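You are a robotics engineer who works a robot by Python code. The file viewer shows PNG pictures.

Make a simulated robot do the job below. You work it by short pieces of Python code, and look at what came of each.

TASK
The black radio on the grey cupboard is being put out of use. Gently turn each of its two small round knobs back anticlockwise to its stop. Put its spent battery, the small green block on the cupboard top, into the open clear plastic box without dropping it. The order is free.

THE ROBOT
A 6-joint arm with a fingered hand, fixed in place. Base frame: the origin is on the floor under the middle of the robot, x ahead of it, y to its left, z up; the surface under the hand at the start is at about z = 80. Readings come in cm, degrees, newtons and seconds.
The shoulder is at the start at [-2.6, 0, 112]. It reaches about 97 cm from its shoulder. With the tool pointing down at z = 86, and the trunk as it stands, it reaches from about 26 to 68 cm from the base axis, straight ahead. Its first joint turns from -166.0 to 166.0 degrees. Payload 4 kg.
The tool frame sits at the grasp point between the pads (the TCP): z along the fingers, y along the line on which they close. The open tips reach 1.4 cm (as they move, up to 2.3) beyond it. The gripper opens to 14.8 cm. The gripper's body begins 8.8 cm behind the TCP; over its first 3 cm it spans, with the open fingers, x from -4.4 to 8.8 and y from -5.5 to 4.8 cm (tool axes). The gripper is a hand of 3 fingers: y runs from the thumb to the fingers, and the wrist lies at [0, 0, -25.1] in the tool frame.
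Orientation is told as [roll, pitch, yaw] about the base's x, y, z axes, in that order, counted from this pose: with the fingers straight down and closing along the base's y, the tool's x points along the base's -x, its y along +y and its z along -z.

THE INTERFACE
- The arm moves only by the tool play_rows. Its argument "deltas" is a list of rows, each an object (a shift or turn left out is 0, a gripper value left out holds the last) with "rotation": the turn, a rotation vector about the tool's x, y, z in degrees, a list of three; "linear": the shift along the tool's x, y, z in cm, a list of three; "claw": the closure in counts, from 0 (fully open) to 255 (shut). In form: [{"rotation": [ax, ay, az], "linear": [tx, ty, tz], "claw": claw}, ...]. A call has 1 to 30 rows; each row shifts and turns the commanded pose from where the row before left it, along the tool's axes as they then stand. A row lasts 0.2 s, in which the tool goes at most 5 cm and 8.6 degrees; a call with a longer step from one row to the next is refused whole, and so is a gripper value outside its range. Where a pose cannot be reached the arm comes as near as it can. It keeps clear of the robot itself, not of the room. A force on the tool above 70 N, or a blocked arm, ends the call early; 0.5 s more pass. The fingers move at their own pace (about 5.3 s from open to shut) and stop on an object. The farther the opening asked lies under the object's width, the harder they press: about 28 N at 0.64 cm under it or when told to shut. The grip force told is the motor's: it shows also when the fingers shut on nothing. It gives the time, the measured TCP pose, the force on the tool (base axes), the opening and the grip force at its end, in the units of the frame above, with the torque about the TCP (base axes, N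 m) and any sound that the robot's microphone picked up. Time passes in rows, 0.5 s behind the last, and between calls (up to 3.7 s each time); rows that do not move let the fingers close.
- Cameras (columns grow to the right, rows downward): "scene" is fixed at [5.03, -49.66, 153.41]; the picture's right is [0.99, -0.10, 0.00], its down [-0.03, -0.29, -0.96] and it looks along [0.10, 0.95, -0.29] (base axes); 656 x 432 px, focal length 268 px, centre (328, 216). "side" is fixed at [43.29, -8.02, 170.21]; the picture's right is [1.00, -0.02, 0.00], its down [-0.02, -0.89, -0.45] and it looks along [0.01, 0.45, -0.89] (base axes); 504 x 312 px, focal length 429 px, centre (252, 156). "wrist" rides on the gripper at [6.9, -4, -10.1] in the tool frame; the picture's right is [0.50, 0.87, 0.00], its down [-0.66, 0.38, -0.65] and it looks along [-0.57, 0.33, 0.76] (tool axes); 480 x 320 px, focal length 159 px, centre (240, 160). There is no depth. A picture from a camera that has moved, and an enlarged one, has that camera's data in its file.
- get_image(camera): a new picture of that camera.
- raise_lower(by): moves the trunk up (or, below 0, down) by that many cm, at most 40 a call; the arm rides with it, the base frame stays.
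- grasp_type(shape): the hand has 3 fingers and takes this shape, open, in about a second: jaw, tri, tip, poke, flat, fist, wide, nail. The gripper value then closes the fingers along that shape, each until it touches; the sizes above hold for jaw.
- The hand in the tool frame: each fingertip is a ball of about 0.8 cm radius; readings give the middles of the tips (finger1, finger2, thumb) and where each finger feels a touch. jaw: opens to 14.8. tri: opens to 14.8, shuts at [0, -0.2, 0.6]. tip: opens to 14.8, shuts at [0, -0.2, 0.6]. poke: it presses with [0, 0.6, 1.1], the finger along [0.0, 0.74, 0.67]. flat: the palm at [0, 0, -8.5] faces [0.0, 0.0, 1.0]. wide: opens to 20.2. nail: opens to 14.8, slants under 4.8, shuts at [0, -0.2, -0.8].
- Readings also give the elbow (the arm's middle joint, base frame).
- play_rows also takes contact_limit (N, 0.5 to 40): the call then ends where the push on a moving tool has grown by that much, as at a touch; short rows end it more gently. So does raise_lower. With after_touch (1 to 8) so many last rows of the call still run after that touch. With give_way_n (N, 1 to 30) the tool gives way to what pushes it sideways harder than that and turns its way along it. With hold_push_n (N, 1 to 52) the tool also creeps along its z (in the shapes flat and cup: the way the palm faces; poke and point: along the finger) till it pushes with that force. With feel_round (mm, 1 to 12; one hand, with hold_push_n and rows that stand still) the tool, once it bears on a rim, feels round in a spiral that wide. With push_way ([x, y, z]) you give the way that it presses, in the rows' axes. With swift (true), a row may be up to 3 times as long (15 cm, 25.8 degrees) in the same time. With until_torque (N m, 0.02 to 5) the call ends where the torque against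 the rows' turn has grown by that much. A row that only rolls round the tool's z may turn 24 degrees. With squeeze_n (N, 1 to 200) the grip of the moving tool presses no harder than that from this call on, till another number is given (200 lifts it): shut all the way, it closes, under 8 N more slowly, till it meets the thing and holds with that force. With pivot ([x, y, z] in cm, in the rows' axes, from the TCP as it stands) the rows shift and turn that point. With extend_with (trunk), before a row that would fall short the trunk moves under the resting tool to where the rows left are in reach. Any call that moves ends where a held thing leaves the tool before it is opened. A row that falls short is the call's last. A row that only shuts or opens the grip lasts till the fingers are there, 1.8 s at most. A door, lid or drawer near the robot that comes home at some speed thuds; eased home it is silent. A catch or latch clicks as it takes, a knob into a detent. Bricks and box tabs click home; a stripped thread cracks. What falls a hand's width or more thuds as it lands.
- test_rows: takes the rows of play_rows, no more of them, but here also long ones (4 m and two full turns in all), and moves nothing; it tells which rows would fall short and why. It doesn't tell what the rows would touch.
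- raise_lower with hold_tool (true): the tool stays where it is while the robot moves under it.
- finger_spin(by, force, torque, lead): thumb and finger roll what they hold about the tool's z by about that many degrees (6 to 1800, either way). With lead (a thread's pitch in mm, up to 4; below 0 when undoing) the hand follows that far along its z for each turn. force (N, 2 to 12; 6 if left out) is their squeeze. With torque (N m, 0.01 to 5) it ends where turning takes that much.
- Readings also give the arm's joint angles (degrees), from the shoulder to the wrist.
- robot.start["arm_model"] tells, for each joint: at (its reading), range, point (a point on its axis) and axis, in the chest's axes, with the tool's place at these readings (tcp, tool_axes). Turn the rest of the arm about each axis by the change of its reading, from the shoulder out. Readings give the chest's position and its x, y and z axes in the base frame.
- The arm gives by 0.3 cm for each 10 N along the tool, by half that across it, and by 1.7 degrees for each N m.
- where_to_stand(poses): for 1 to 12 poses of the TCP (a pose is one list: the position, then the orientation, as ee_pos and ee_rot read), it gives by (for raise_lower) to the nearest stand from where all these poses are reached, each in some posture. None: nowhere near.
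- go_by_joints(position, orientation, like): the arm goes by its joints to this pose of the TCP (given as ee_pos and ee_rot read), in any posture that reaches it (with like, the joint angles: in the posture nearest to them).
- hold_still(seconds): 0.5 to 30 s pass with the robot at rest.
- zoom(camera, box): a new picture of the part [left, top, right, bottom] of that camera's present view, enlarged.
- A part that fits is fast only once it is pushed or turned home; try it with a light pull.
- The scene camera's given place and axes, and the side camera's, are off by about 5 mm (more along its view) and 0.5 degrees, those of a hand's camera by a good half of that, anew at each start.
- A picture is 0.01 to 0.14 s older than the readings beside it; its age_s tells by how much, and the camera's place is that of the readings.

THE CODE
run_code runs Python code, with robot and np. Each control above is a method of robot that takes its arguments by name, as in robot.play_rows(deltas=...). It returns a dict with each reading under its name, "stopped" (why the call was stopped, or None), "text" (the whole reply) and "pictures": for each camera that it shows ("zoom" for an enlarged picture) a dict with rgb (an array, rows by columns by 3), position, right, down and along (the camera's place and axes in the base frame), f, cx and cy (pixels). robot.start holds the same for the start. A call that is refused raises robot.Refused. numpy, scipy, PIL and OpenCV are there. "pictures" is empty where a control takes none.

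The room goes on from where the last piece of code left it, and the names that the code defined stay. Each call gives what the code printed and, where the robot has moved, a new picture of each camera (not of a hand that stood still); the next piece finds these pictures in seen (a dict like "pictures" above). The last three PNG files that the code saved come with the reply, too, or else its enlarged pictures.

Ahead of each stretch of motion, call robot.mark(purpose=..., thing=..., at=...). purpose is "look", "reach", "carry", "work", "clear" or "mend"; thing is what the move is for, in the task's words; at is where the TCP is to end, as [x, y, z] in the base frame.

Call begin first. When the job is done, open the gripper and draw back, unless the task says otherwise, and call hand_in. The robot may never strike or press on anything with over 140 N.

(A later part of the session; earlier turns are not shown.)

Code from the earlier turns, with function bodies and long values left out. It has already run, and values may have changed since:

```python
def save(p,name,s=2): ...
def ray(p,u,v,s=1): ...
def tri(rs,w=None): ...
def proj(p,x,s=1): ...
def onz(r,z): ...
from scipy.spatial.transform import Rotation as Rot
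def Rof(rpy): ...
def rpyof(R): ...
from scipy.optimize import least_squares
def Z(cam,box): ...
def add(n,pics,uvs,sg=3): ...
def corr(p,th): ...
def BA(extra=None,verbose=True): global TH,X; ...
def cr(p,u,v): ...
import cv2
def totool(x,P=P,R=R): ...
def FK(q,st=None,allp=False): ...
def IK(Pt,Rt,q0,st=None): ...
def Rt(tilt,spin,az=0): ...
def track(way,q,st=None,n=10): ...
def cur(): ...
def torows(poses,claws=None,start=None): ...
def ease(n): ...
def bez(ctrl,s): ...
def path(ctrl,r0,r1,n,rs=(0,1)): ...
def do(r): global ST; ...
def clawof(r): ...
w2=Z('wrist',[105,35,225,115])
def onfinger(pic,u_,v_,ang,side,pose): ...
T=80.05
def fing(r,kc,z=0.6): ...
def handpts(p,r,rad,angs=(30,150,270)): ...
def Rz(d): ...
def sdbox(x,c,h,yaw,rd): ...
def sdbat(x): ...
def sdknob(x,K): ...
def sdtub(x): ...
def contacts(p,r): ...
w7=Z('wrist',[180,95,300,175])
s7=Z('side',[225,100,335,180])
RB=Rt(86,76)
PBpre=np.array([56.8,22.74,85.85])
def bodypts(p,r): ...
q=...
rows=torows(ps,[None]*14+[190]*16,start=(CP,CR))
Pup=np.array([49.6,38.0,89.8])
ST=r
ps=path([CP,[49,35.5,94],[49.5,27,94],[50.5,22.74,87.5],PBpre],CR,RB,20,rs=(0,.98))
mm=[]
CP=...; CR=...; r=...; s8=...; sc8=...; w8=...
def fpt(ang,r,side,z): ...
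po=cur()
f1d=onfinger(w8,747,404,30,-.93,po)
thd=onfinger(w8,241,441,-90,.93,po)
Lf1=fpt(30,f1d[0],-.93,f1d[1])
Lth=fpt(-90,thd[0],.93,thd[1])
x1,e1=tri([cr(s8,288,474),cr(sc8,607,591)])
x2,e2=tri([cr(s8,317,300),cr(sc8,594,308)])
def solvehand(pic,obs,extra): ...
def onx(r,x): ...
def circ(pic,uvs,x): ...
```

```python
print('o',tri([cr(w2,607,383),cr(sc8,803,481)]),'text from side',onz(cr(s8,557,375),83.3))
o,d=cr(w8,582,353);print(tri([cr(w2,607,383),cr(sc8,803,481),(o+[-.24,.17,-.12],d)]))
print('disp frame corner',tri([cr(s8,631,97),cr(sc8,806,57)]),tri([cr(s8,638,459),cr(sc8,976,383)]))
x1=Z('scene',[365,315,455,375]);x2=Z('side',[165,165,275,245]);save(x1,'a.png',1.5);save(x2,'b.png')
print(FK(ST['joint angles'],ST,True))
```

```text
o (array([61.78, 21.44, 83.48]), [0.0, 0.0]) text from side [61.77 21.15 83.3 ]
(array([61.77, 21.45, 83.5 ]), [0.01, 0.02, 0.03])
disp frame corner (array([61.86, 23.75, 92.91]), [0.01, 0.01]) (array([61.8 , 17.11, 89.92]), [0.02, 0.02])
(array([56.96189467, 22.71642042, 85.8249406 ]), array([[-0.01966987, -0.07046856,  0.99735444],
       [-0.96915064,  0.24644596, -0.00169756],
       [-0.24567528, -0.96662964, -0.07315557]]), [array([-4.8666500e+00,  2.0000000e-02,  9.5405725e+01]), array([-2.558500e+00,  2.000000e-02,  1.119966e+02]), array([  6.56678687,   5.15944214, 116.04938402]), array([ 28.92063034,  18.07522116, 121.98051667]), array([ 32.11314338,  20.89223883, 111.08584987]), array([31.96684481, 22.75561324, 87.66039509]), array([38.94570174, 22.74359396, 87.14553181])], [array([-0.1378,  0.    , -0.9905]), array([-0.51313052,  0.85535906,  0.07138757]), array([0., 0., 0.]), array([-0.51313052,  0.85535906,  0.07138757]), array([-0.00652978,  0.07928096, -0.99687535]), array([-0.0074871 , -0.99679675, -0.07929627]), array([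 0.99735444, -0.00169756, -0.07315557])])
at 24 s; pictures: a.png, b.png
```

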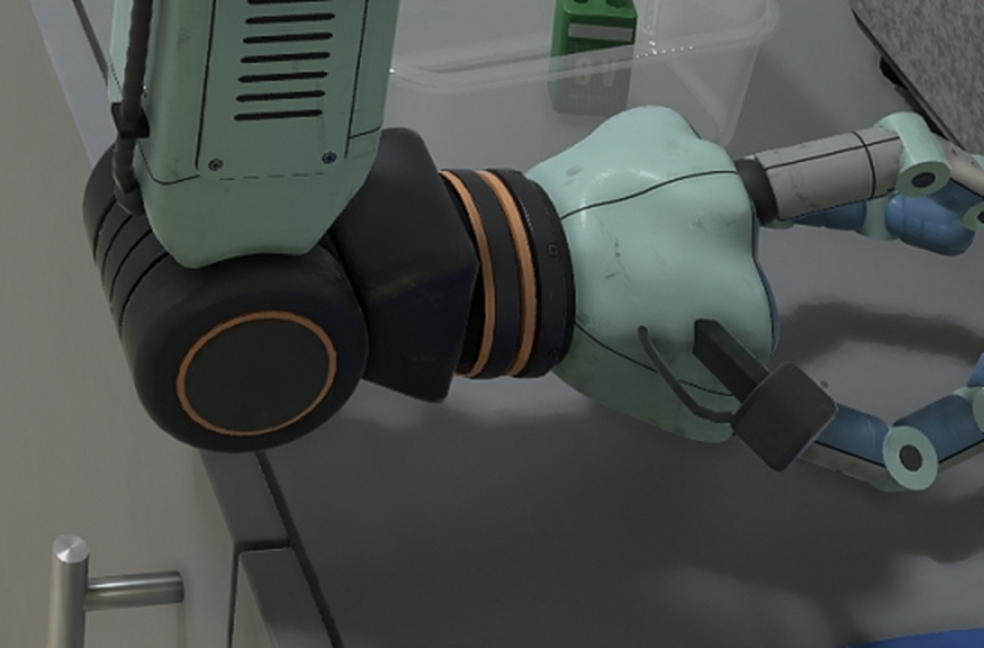

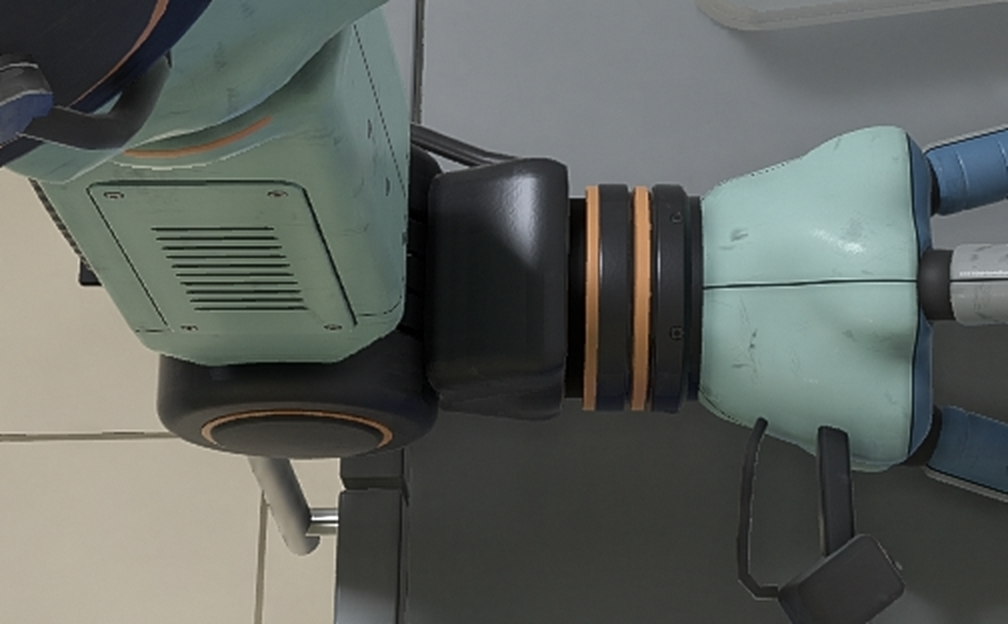

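```python
RB=Rt(88,76);PB=CP+[3.22,-0.01,-0.08]
ps=path([CP,PB],CR,RB,7,rs=(0,.7))
robot.mark(purpose='reach',thing='left knob of the radio',at=PB.round(2).tolist())
r=do(robot.play_rows(deltas=torows(ps,start=(CP,CR)),contact_limit=3))
CP,CR=PB.copy(),RB
def look():
    global w9,s9,sc9
    w9=Z('wrist',[165,70,315,200]); s9=Z('side',[295,180,375,240]); sc9=Z('scene',[430,315,510,371])
    save(w9,'a.png');save(s9,'b.png');save(sc9,'c.png',1.5)
look()
```

```text
clock: 25.7
ee_pos: [60.05, 22.56, 85.83]
ee_rot: [-87.9, -14.0, 89.6]
contact_force: [-0.1, -0.3, -0.4]
wrist_torque: [0.05, 0.01, 0.01]
gripper_width: 3.71
grasp_force: 0.0
shape: tip
fingertips: [[2.33, 1.38, 0.62], [-2.25, 1.36, 0.6], [0.0, -2.63, 0.52]]
joint angles: [-29.0, 64.0, 0.0, 103.4, -151.1, 84.8, 8.0]
elbow: [29.54, 17.14, 120.54]
joints allow a turn about the tool's z of: [160.0, -180.0]
trunk travel left (down, up): [-27.0, 4.7]
chest position: [-5.53, 0.02, 112.4]
chest axes: [[0.9905, 0.0, -0.1378], [0.0, 1.0, 0.0], [0.1378, 0.0, 0.9905]]
at 26 s; pictures: scene, wrist, side, a.png, b.png, c.png
```

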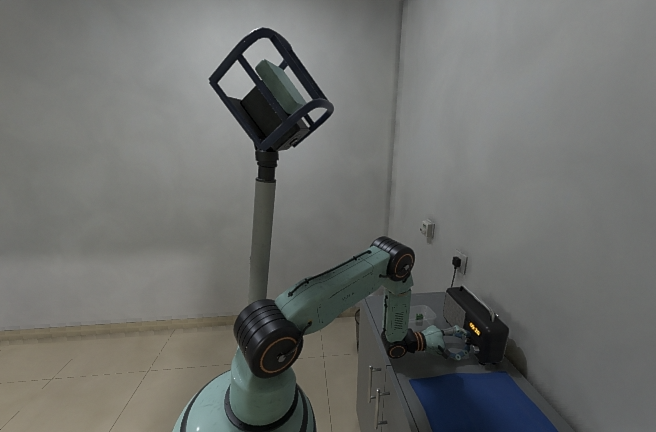

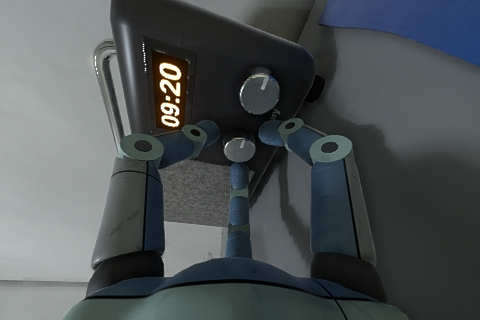

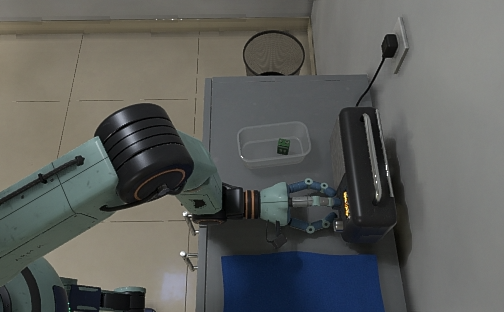

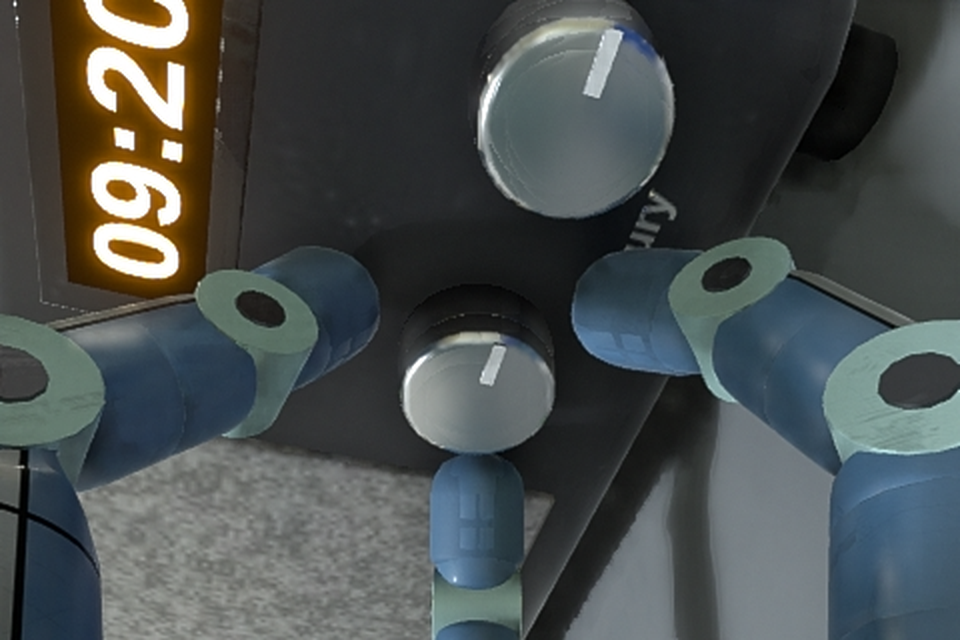

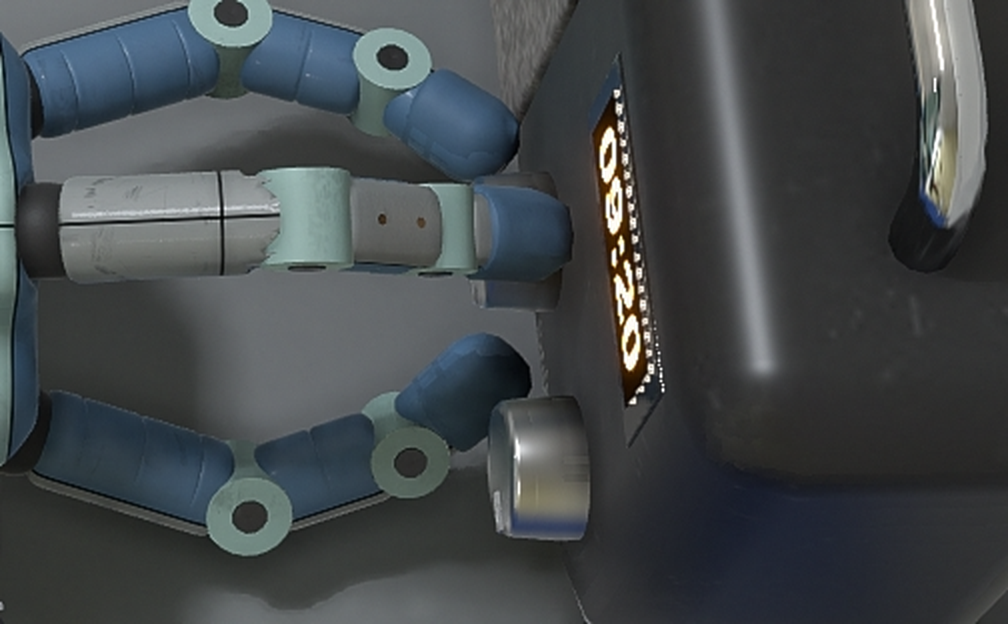

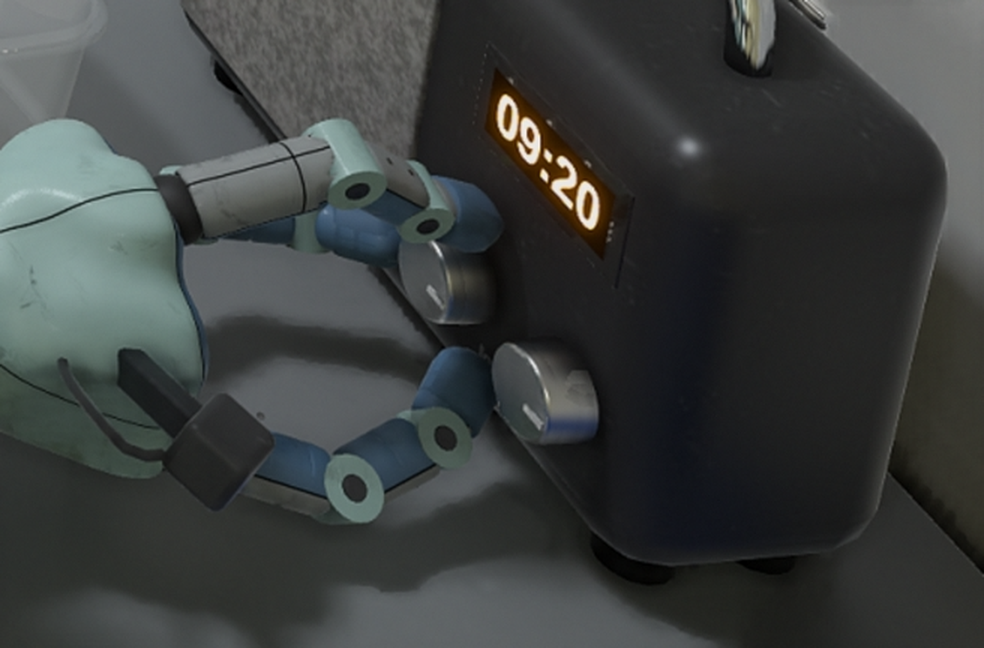

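```python
robot.mark(purpose='work',thing='left knob of the radio',at=PB.round(2).tolist())
r=do(robot.finger_spin(by=-22,force=5))
look()
```

```text
clock: 29.8
ee_pos: [60.02, 22.53, 85.86]
ee_rot: [-87.8, 7.7, 90.1]
contact_force: [0.6, 0.0, 0.8]
mean force: [0.17, 0.95, 0.45]
wrist_torque: [-0.04, 0.01, 0.02]
gripper_width: 2.93
grasp_force: 0.1
shape: tip
fingertips: [[1.91, 1.12, 0.6], [-2.2, 1.19, 0.66], [0.03, -2.27, 0.57]]
joint angles: [-29.1, 63.9, 0.0, 103.4, -150.7, 84.7, -13.8]
elbow: [29.98, 17.18, 120.56]
trunk travel left (down, up): [-27.0, 4.7]
chest position: [-5.53, 0.02, 112.4]
chest axes: [[0.9905, 0.0, -0.1377], [0.0, 1.0, 0.0], [0.1377, 0.0, 0.9905]]
fingers rolled: -22.0
strokes: 1
at 30 s; pictures: scene, wrist, side, a.png, b.png, c.png
```

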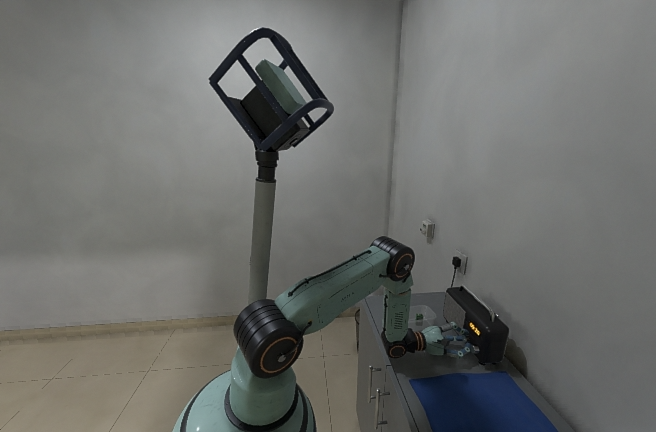

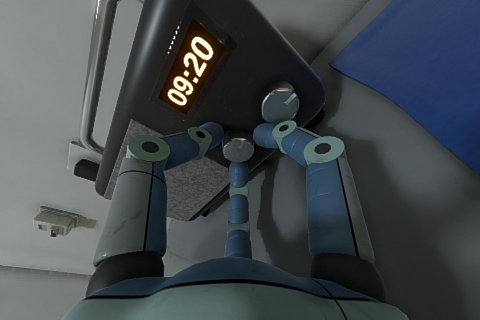

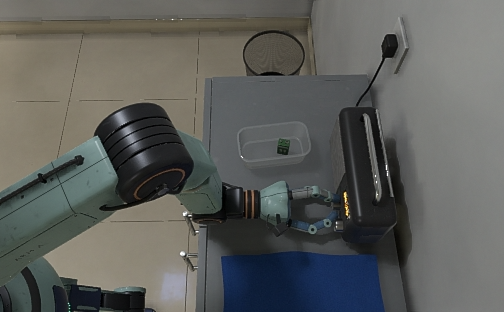

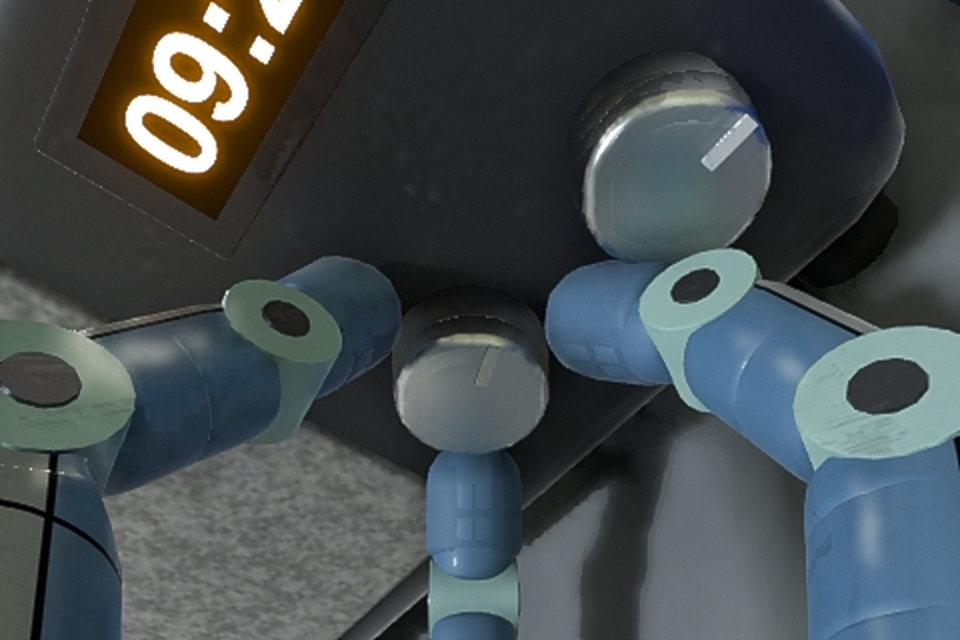

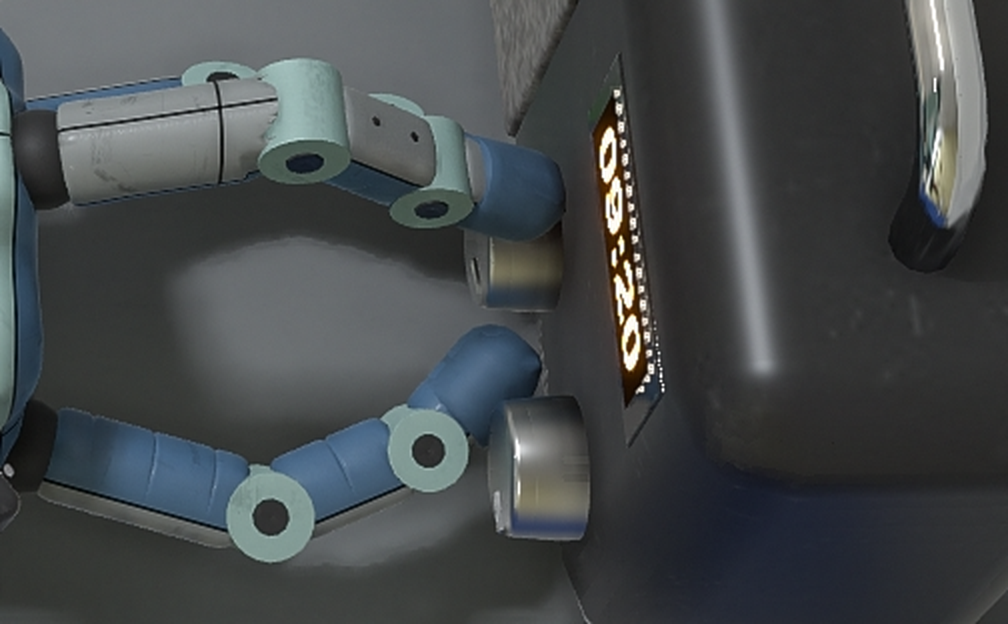

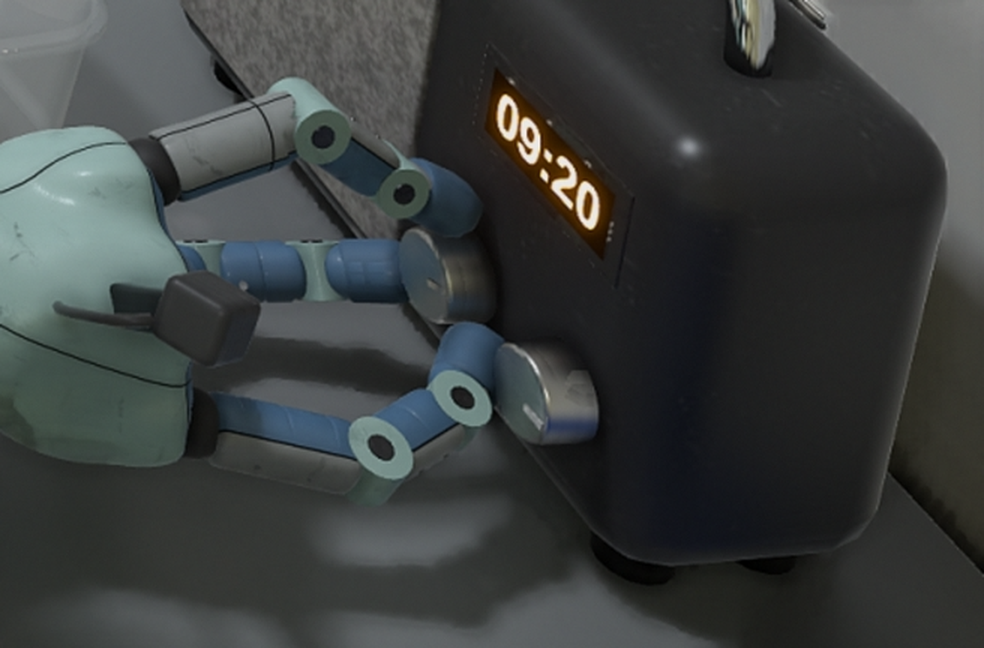

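```python
def Rx(d): return Rot.from_euler('x',d,degrees=True).as_matrix()
CR=RB@Rz(-22)
po=cur()
print('f1 mid',onfinger(w9,888,386,30,-1.03,po),'dist',onfinger(w9,695,286,30,-.93,po),'th mid',onfinger(w9,38,379,-90,1.03,po),onfinger(w9,286,318,-90,.93,po))
for x in (60.2,60.35,60.5): print(x,circ(w9,[(396,396),(472,333),(549,390),(472,452),(418,436),(526,434),(418,352),(526,349)],x)-[*po[0][1:],0])
AXB=np.array([60.12,22.73,85.75]);AXA=AXB+[0,-4.67,0];TC=80.28;XF=61.69
def knobpose(AX,spin,c,t,xt=60.56):
    psi=np.radians(spin+c);dirn=np.array([0,-np.cos(psi),np.sin(psi)])
    Rk=Rot.from_rotvec(np.cross([-1,0,0],dirn)*np.radians(t)).as_matrix()@Rt(90,spin)
    return np.array([xt,AX[1],AX[2]])-Rk@[0,0,.6],Rk
def clr(p,r,rad,NB):
    h=handpts(p,r,rad);h[h[:,5]==2,3]=0.95;h[(h[:,5]>2)&(h[:,5]<2.9),3]=0.92;bd=bodypts(p,r);al=np.vstack([h[:,:4],bd])
    return np.round([(h[:,2]-h[:,3]).min()-TC,(bd[:,2]-bd[:,3]).min()-TC,(sdknob(h[:,:3],NB+[.05,0,0])-h[:,3]).min(),(XF-h[:,0]-h[:,3]).min(),(sdtub(al[:,:3])-al[:,3]).min()],2),(h[h[:,5]==3,0]-60.12).round(2)
print('now',clr(CP,CR,2.3,AXA))
q=ST['joint angles']
for t in (12,):
  for sp in (10,15,20,25,30,40,50,60,80,98,102,106,110):
    p,r=knobpose(AXB,sp,60,t);q,e=IK(p,r,q,ST);print(t,sp,*clr(p,r,2.35,AXA),q.round())
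  for sp in (74,78,82,100,130,150,160,165):
    p,r=knobpose(AXA,sp,-60,t);q,e=IK(p,r,q,ST);print(t,sp,*clr(p,r,2.35,AXB),q.round())
```

```text
f1 mid (np.float64(5.18), np.float64(-4.21)) dist (np.float64(3.96), np.float64(-1.13)) th mid (np.float64(5.14), np.float64(-4.06)) (np.float64(3.2), np.float64(-1.28))
60.2 [-0.06 -0.08  1.25]
60.35 [ 0.03 -0.15  1.26]
60.5 [ 0.12 -0.23  1.28]
now (array([ 1.29,  0.87, -0.11,  0.19,  5.39]), array([0.47, 0.45, 0.58]))
12 10 [ 0.48 -0.46 -0.38  0.09  6.45] [-0.05  0.68  0.68] [ -27.   58.    0.  109. -156.   74.   74.]
12 15 [ 0.37  0.07 -0.24  0.09  6.27] [-0.05  0.68  0.68] [ -28.   58.    0.  108. -154.   73.   69.]
12 20 [ 0.29  0.63 -0.06  0.09  6.08] [-0.05  0.68  0.68] [ -28.   57.    0.  108. -153.   73.   63.]
12 25 [0.25 1.21 0.15 0.09 5.88] [-0.05  0.68  0.68] [ -29.   58.    0.  108. -151.   73.   58.]
12 30 [0.23 1.81 0.38 0.09 5.68] [-0.05  0.68  0.68] [ -29.   58.    0.  107. -149.   73.   52.]
12 40 [0.29 2.85 0.84 0.09 5.26] [-0.05  0.68  0.68] [ -30.   58.    0.  106. -146.   73.   41.]
12 50 [0.48 2.74 1.28 0.09 4.84] [-0.05  0.68  0.68] [ -31.   59.    0.  105. -143.   73.   30.]
12 60 [0.77 2.56 1.72 0.09 4.19] [-0.05  0.68  0.68] [ -32.   59.    0.  104. -140.   74.   20.]
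12 80 [1.67 2.02 0.88 0.09 2.93] [-0.05  0.68  0.68] [ -33.   62.    0.  101. -136.   77.   -1.]
12 98 [1.45 1.37 0.26 0.09 2.04] [-0.05  0.68  0.68] [ -34.   64.    0.   98. -134.   81.  -20.]
12 102 [1.11 1.22 0.15 0.09 1.9 ] [-0.05  0.68  0.68] [ -34.   65.    0.   98. -134.   82.  -23.]
12 106 [0.79 1.05 0.07 0.09 1.78] [-0.05  0.68  0.68] [ -34.   65.    0.   97. -134.   83.  -27.]
12 110 [0.49 0.89 0.   0.09 1.69] [-0.05  0.68  0.68] [ -34.   66.    0.   97. -134.   83.  -31.]
12 74 [ 0.79  1.05  0.07  0.09 10.55] [ 0.68 -0.05  0.68] [ -17.   62.    0.  111. -174.   87.   14.]
12 78 [ 1.11  1.22  0.15  0.09 10.66] [ 0.68 -0.05  0.68] [ -18.   61.    0.  111. -174.   86.   10.]
12 82 [ 1.45  1.37  0.26  0.09 10.78] [ 0.68 -0.05  0.68] [ -18.   61.    0.  111. -173.   86.    6.]
12 100 [ 1.67  2.02  0.88  0.09 11.52] [ 0.68 -0.05  0.68] [ -19.   59.    0.  112. -170.   81.  -12.]
12 130 [ 0.48  2.74  1.28  0.09 11.04] [ 0.68 -0.05  0.68] [ -22.   57.    0.  112. -162.   76.  -44.]
12 150 [ 0.23  2.88  0.38  0.09 10.25] [ 0.68 -0.05  0.68] [ -24.   56.    0.  111. -155.   75.  -65.]
12 160 [ 0.29  2.85 -0.06  0.09  9.79] [ 0.68 -0.05  0.68] [ -25.   57.    0.  110. -152.   75.  -76.]
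12 165 [ 0.37  2.8  -0.24  0.09  9.47] [ 0.68 -0.05  0.68] [ -26.   57.    0.  110. -150.   75.  -81.]
at 30 s; pictures: none, as the robot has not moved
```

```python
AXB=np.array([60.12,22.75,85.69]);AXA=AXB+[0,-4.67,0];TC=80.22
def kp(AX,spin,right,up,gap=0.08,rad=2.3):
    v=np.array([0,-right,up],float)
    Rk=Rot.from_rotvec(np.cross([-1,0,0],np.radians(v))).as_matrix()@Rt(90,spin)
    deep=max((Rk@fpt(an,rad,0,0))[0] for an in (30,150,270))
    return np.array([XF-gap-0.8-deep,AX[1],AX[2]])-Rk@[0,0,.6],Rk
TK=11.3
def poseB(sp): return kp(AXB,sp,TK*np.cos(np.radians(sp+60)),TK*np.sin(np.radians(sp+60)))
ps=[]
sps=[94,87,79.5,72,64.5,57,49.5,42,35,29.5,27]
for sp in sps:
    f=min(1,(98-sp)/55);ps.append(kp(AXB,sp,f*TK*np.cos(np.radians(87)),2+f*(TK*np.sin(np.radians(87))-2),gap=0.08+0.12*min(1,(sp-27)/15)))
mm=np.array([clr(p,r,2.35,AXA)[0] for p,r in ps]);print(mm)
rows=torows(ps,start=(CP,CR));print(max(np.linalg.norm(x['rotation']) for x in rows))
robot.mark(purpose='work',thing='left knob of the radio',at=ps[-1][0].round(2).tolist())
r=do(robot.play_rows(deltas=rows,contact_limit=4))
if not r['stopped']:
    CP,CR=ps[-1]
    r=do(robot.play_rows(deltas=[{'claw':255}],squeeze_n=5))
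look()
```

```text
[[1.62 1.01 0.05 0.2  5.38]
 [1.79 1.25 0.4  0.2  5.41]
 [1.37 1.51 0.76 0.2  5.08]
 [1.   1.76 1.14 0.19 4.83]
 [0.7  2.02 1.48 0.19 4.69]
 [0.48 2.27 1.57 0.19 4.77]
 [0.34 2.52 1.24 0.19 5.04]
 [0.27 2.74 0.91 0.19 5.46]
 [0.18 2.26 0.59 0.14 5.72]
 [0.16 1.6  0.35 0.09 5.73]
 [0.17 1.31 0.24 0.08 5.73]]
7.605020508848087
clock: 32.5
ee_pos: [59.9, 22.77, 85.83]
ee_rot: [-65.5, -61.0, 69.0]
contact_force: [0.1, 0.2, 0.5]
wrist_torque: [0.02, 0.01, -0.01]
gripper_width: 2.88
grasp_force: 0.0
shape: tip
fingertips: [[1.91, 1.12, 0.6], [-2.04, 1.22, 0.68], [0.03, -2.27, 0.57]]
joint angles: [-28.9, 58.0, 0.0, 107.1, -150.4, 73.3, 55.8]
elbow: [29.4, 16.27, 124.11]
joints allow a turn about the tool's z of: [110.0, -220.0]
trunk travel left (down, up): [-27.0, 4.7]
chest position: [-5.53, 0.02, 112.4]
chest axes: [[0.9905, 0.0, -0.1378], [0.0, 1.0, 0.0], [0.1378, 0.0, 0.9905]]
clock: 33.6
ee_pos: [59.93, 22.78, 85.84]
ee_rot: [-65.8, -60.9, 69.2]
contact_force: [-0.2, 0.6, 0.0]
mean force: [-0.02, 0.46, 0.28]
wrist_torque: [0.02, -0.01, -0.01]
gripper_width: 2.1
grasp_force: 3.9
shape: tip
fingertips: [[1.69, 1.05, 0.6], [-1.72, 1.04, 0.69], [-0.06, -1.79, 0.65]]
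touch: [[1.03, 0.84, 0.56], [-1.24, 0.7, 0.9], [0.03, -1.13, 0.73]]
joint angles: [-28.9, 58.0, 0.0, 107.0, -150.5, 73.3, 55.7]
elbow: [29.4, 16.27, 124.11]
joints allow a turn about the tool's z of: [110.0, -220.0]
trunk travel left (down, up): [-27.0, 4.7]
chest position: [-5.53, 0.02, 112.4]
chest axes: [[0.9905, 0.0, -0.1378], [0.0, 1.0, 0.0], [0.1378, 0.0, 0.9905]]
at 34 s; pictures: scene, wrist, side, a.png, b.png, c.png
```

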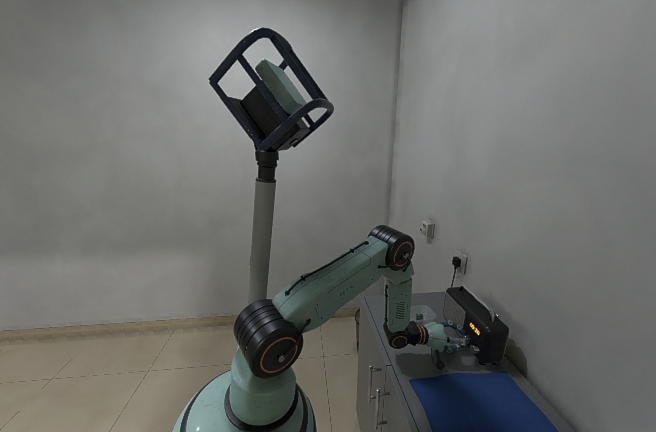

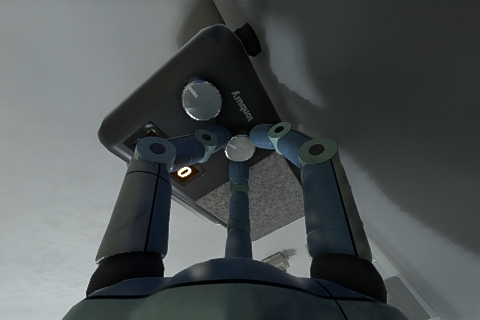

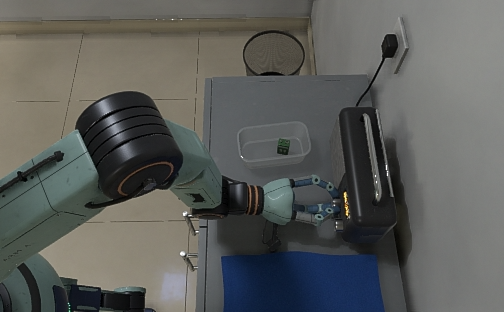

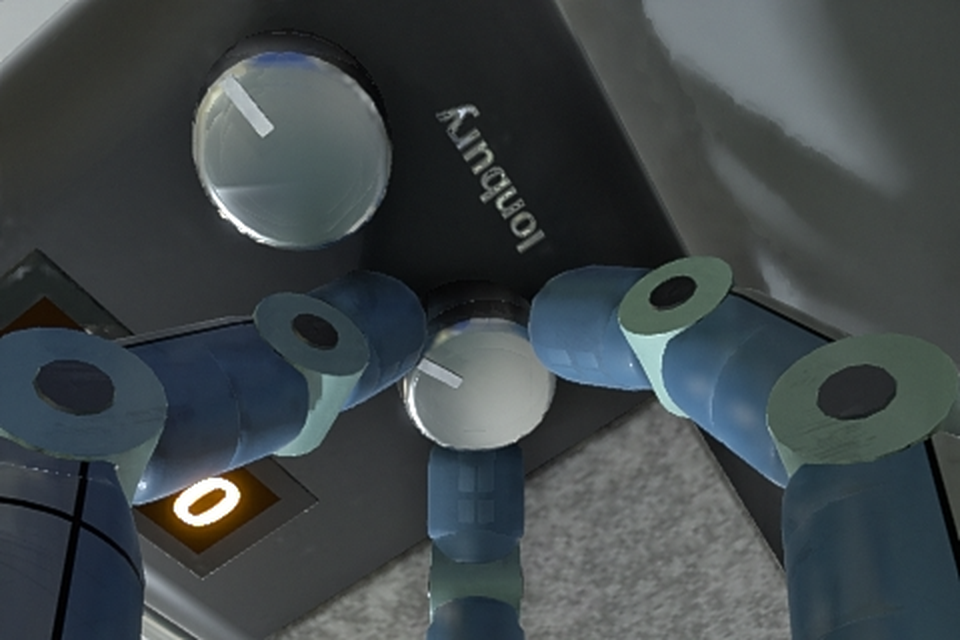

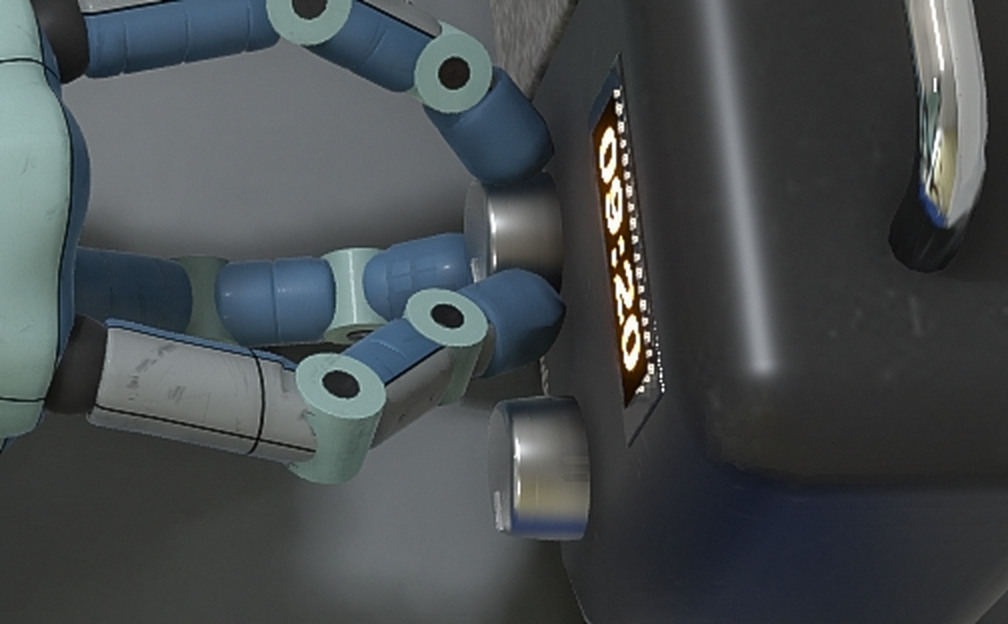

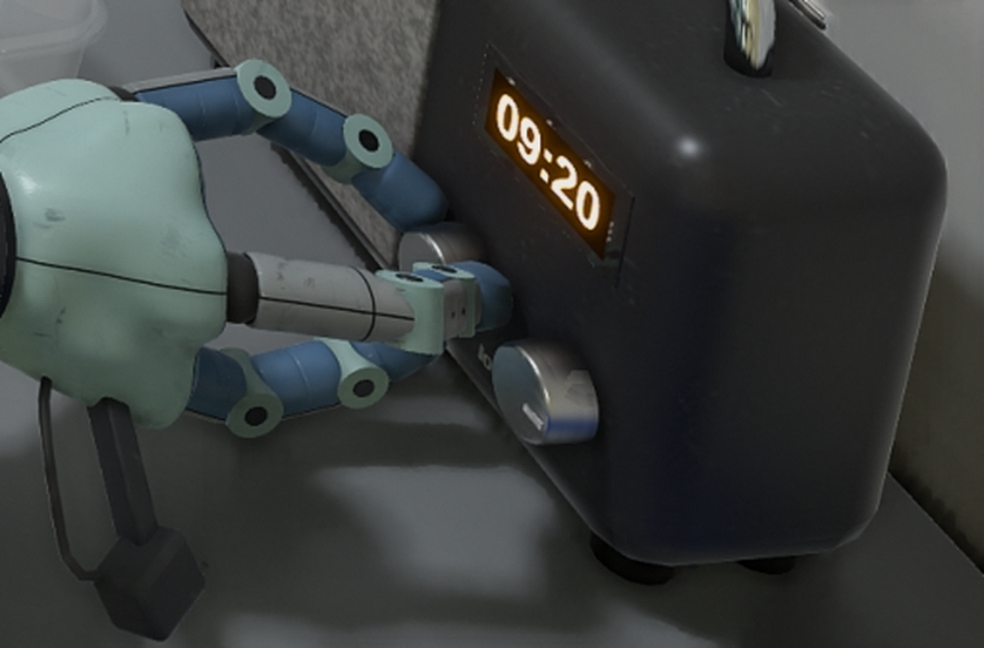

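```python
def markang(pic,inner,outer,x=60.1):
    i_,o_=onx(cr(pic,*inner),x),onx(cr(pic,*outer),x);d=o_-i_;return round(np.degrees(np.arctan2(d[2],-d[1])),1)
print('B',markang(w9,(461,382),(418,363)),'A',markang(w9,(267,132),(229,81)))
sps=[30]+list(np.linspace(35,98,12))+[101]
ps=[poseB(s) for s in sps]
robot.mark(purpose='work',thing='left knob of the radio',at=ps[-1][0].round(2).tolist())
r=do(robot.play_rows(deltas=torows(ps,start=(CP,CR)),until_torque=0.07))
if not r['stopped']: CP,CR=ps[-1]
look()
```

```text
B 25.0 A -3.0
clock: 36.9
ee_pos: [60.04, 22.83, 85.59]
ee_rot: [-86.1, 11.3, 80.1]
contact_force: [0.8, -0.8, 2.6]
wrist_torque: [0.04, -0.05, -0.01]
gripper_width: 2.15
grasp_force: 5.2
shape: tip
fingertips: [[1.69, 0.88, 0.62], [-1.81, 0.94, 0.55], [-0.03, -1.87, 0.6]]
touch: [[1.04, 0.7, 0.61], [-1.15, 0.71, 0.65], [0.02, -1.25, 0.69]]
joint angles: [-33.8, 64.5, 0.0, 98.0, -135.0, 81.4, -22.2]
elbow: [28.39, 19.74, 120.84]
joints allow a turn about the tool's z of: [190.0, -150.0]
trunk travel left (down, up): [-27.0, 4.7]
chest position: [-5.56, -0.0, 112.41]
chest axes: [[0.9905, 0.0, -0.1375], [0.0, 1.0, 0.0002], [0.1375, -0.0002, 0.9905]]
heard: click
at 37 s; pictures: scene, wrist, side, a.png, b.png, c.png
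```

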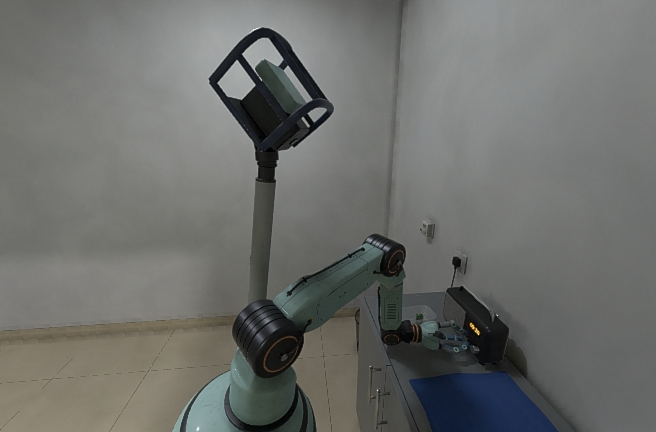

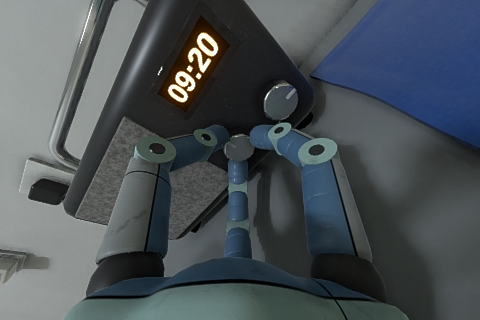

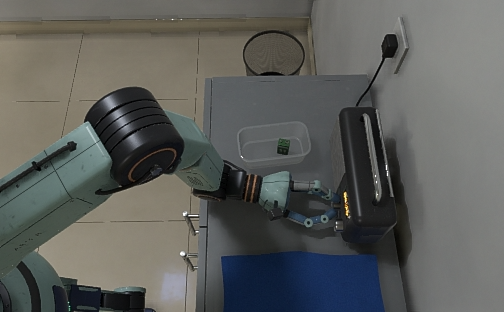

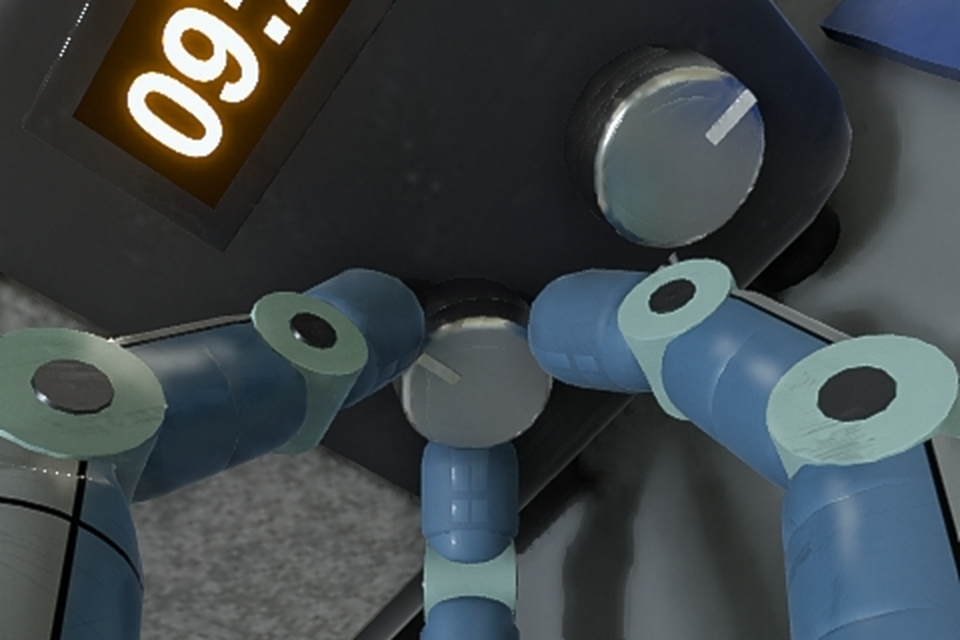

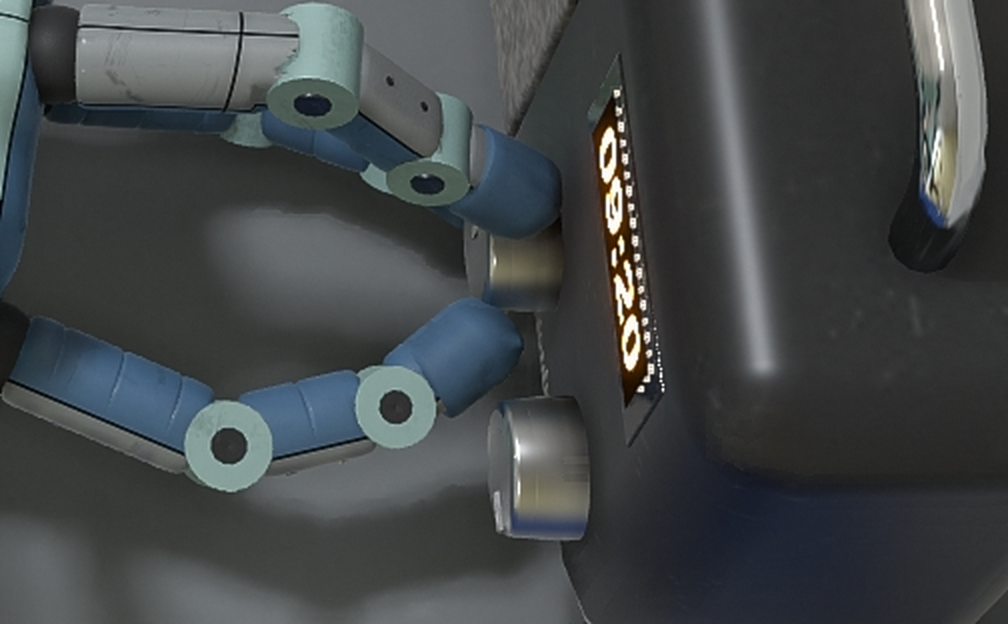

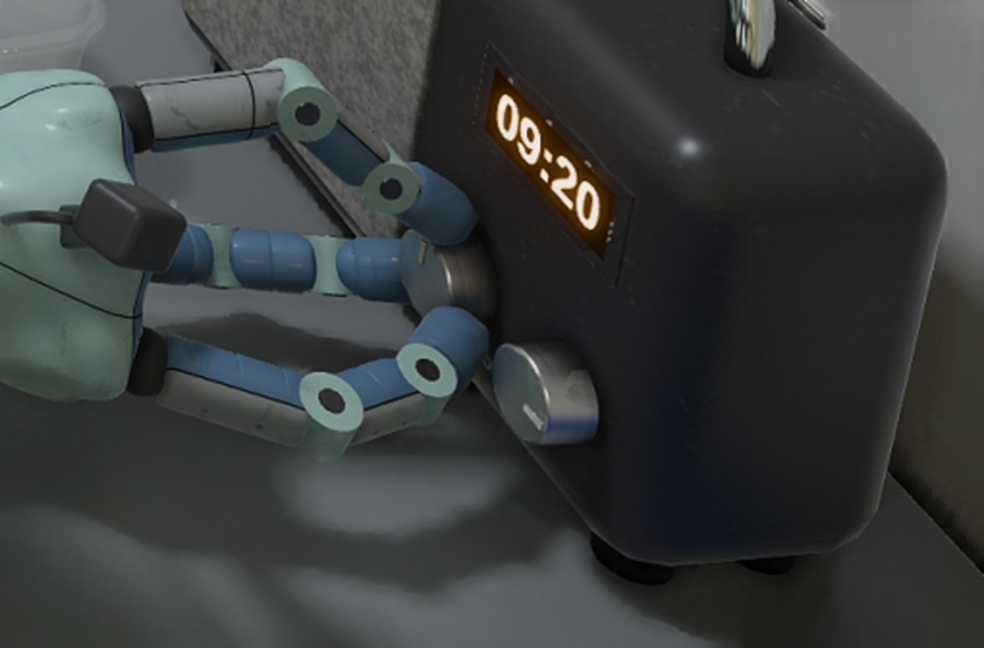

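```python
k1=Z('wrist',[205,75,315,175]);save(k1,'a.png',3)
def rect(pic,ax,half=(5,2.5),res=100,x=60.1):
    q=corr(pic,TH);ys=ax[1]-np.arange(-half[0],half[0],1/res);zs=ax[2]-np.arange(-half[1],half[1],1/res)
    Y,Zz=np.meshgrid(ys,zs);d=np.stack([np.full_like(Y,x),Y,Zz],-1)-q['position'];zz=d@q['along']
    u=q['cx']+q['f']*(d@q['right'])/zz-.5;v=q['cy']+q['f']*(d@q['down'])/zz-.5
    return cv2.remap(pic['rgb'],u.astype(np.float32),v.astype(np.float32),cv2.INTER_CUBIC)
MID=(AXA+AXB)/2
im1=rect(k1,MID);save(np.clip(im1*1.6,0,255).astype(np.uint8),'b.png',1)
print(markang(w9,(459,380),(420,357)),markang(w9,(711,141),(753,93)))
for s in (104,107,110): print(clr(*poseB(s),1.95,AXA),clr(*poseB(s),2.3,AXA))
```

```text
92.3 1.2
(array([1.12, 1.1 , 0.32, 0.11, 2.01]), array([0.08, 0.66, 0.66])) (array([0.96, 1.1 , 0.11, 0.08, 2.01]), array([0.01, 0.69, 0.69]))
(array([0.9 , 0.98, 0.27, 0.11, 1.94]), array([0.08, 0.66, 0.66])) (array([0.73, 0.98, 0.05, 0.08, 1.94]), array([0.01, 0.69, 0.69]))
(array([0.68, 0.86, 0.23, 0.11, 1.88]), array([0.08, 0.66, 0.66])) (array([0.5 , 0.86, 0.01, 0.08, 1.88]), array([0.01, 0.69, 0.69]))
at 37 s; pictures: a.png, b.png
```

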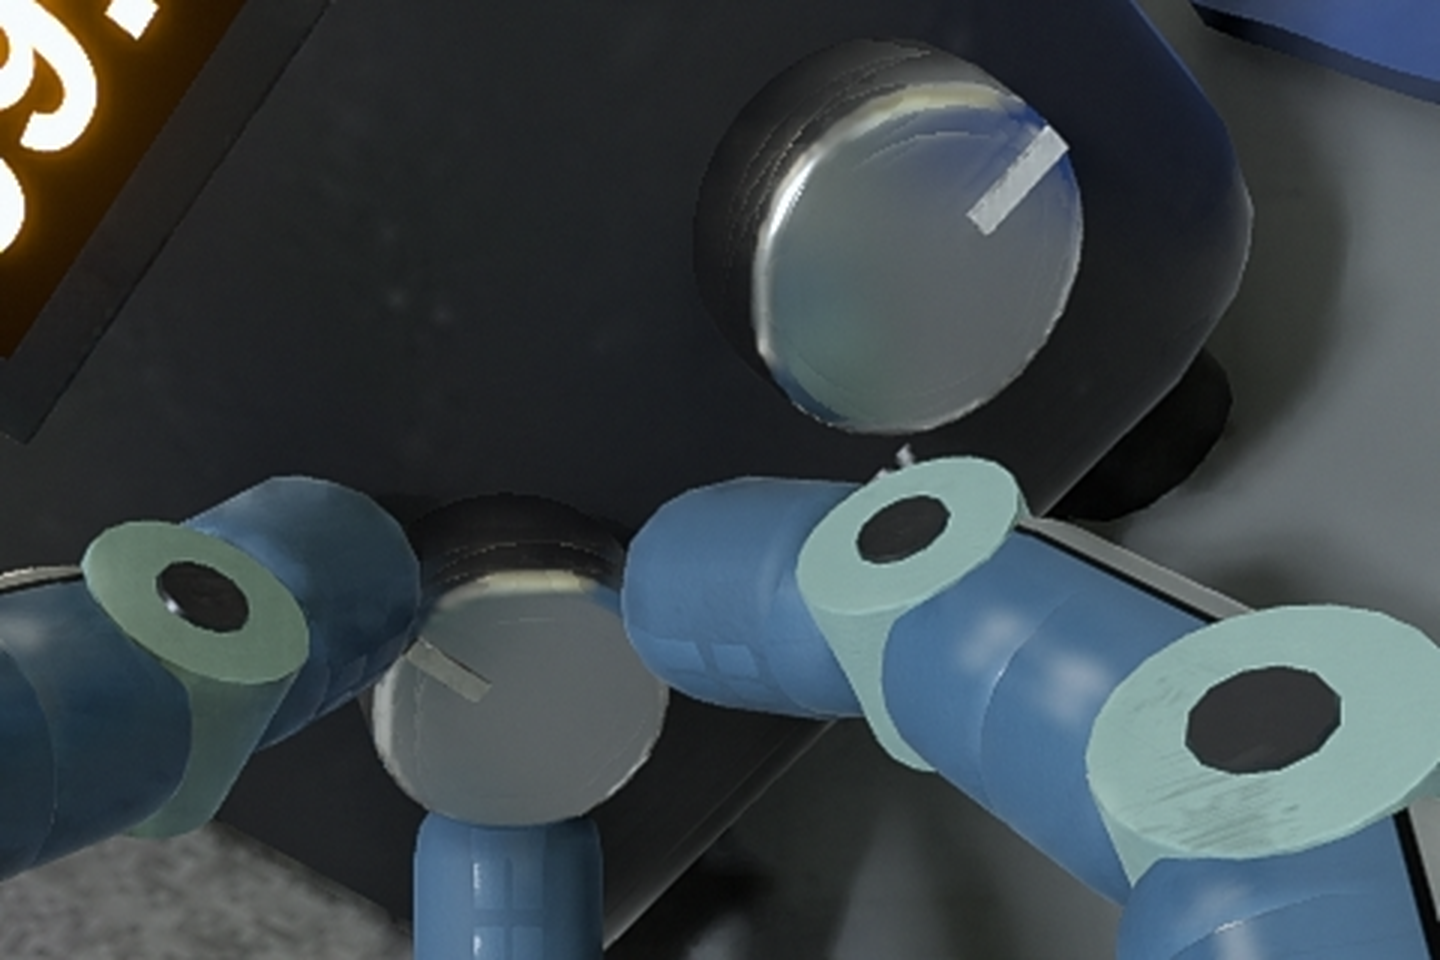

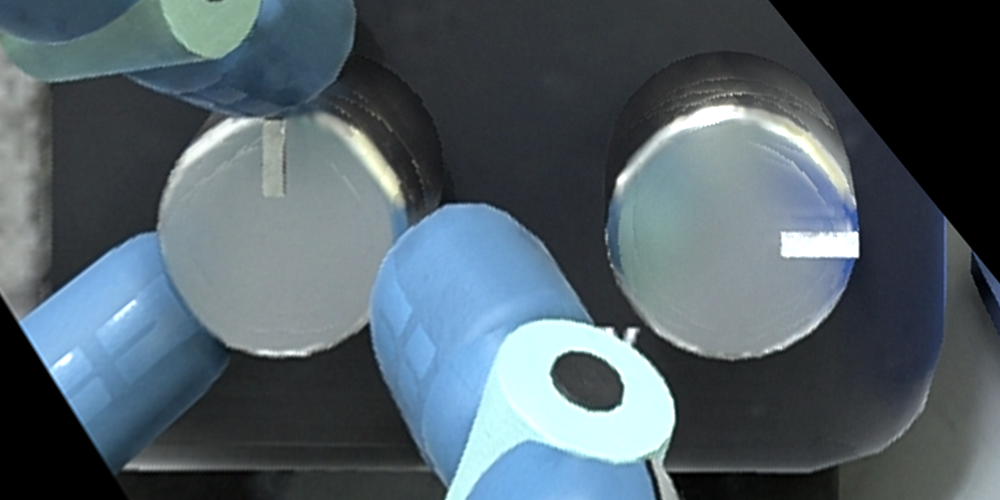

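```python
sps=[103,105,107,109,111,113]
ps=[poseB(s) for s in sps];print(clr(*ps[-1],1.95,AXA))
robot.mark(purpose='work',thing='left knob of the radio',at=ps[-1][0].round(2).tolist())
r=do(robot.play_rows(deltas=torows(ps,start=(CP,CR)),until_torque=0.08))
if not r['stopped']: CP,CR=ps[-1]
def marks():
    k1=Z('wrist',[160,60,320,180]);save(k1,'a.png',2)
    save(np.clip(rect(k1,MID)*1.5,0,255).astype(np.uint8),'b.png',1)
    s9=Z('side',[295,180,375,240]);save(s9,'c.png')
marks()
```

```text
(array([0.48, 0.75, 0.2 , 0.11, 1.84]), array([0.08, 0.66, 0.66]))
clock: 38.8
ee_pos: [60.0, 22.8, 85.61]
ee_rot: [-87.9, 22.8, 79.7]
contact_force: [-2.2, -1.3, 0.5]
wrist_torque: [0.11, -0.01, 0.02]
gripper_width: 2.24
grasp_force: 5.1
shape: tip
fingertips: [[1.44, 0.9, 0.5], [-1.56, 1.17, 0.59], [-0.03, -1.87, 0.6]]
touch: [[1.01, 0.6, 0.62], [-1.19, 0.83, 0.66], [-0.13, -1.41, 0.68]]
joint angles: [-33.9, 65.9, 0.0, 96.9, -134.9, 83.7, -33.4]
elbow: [28.26, 20.01, 119.53]
joints allow a turn about the tool's z of: [200.0, -130.0]
trunk travel left (down, up): [-27.0, 4.7]
chest position: [-5.55, 0.02, 112.4]
chest axes: [[0.9905, 0.0, -0.1376], [0.0, 1.0, 0.0], [0.1376, 0.0, 0.9905]]
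at 39 s; pictures: scene, wrist, side, a.png, b.png, c.png
```

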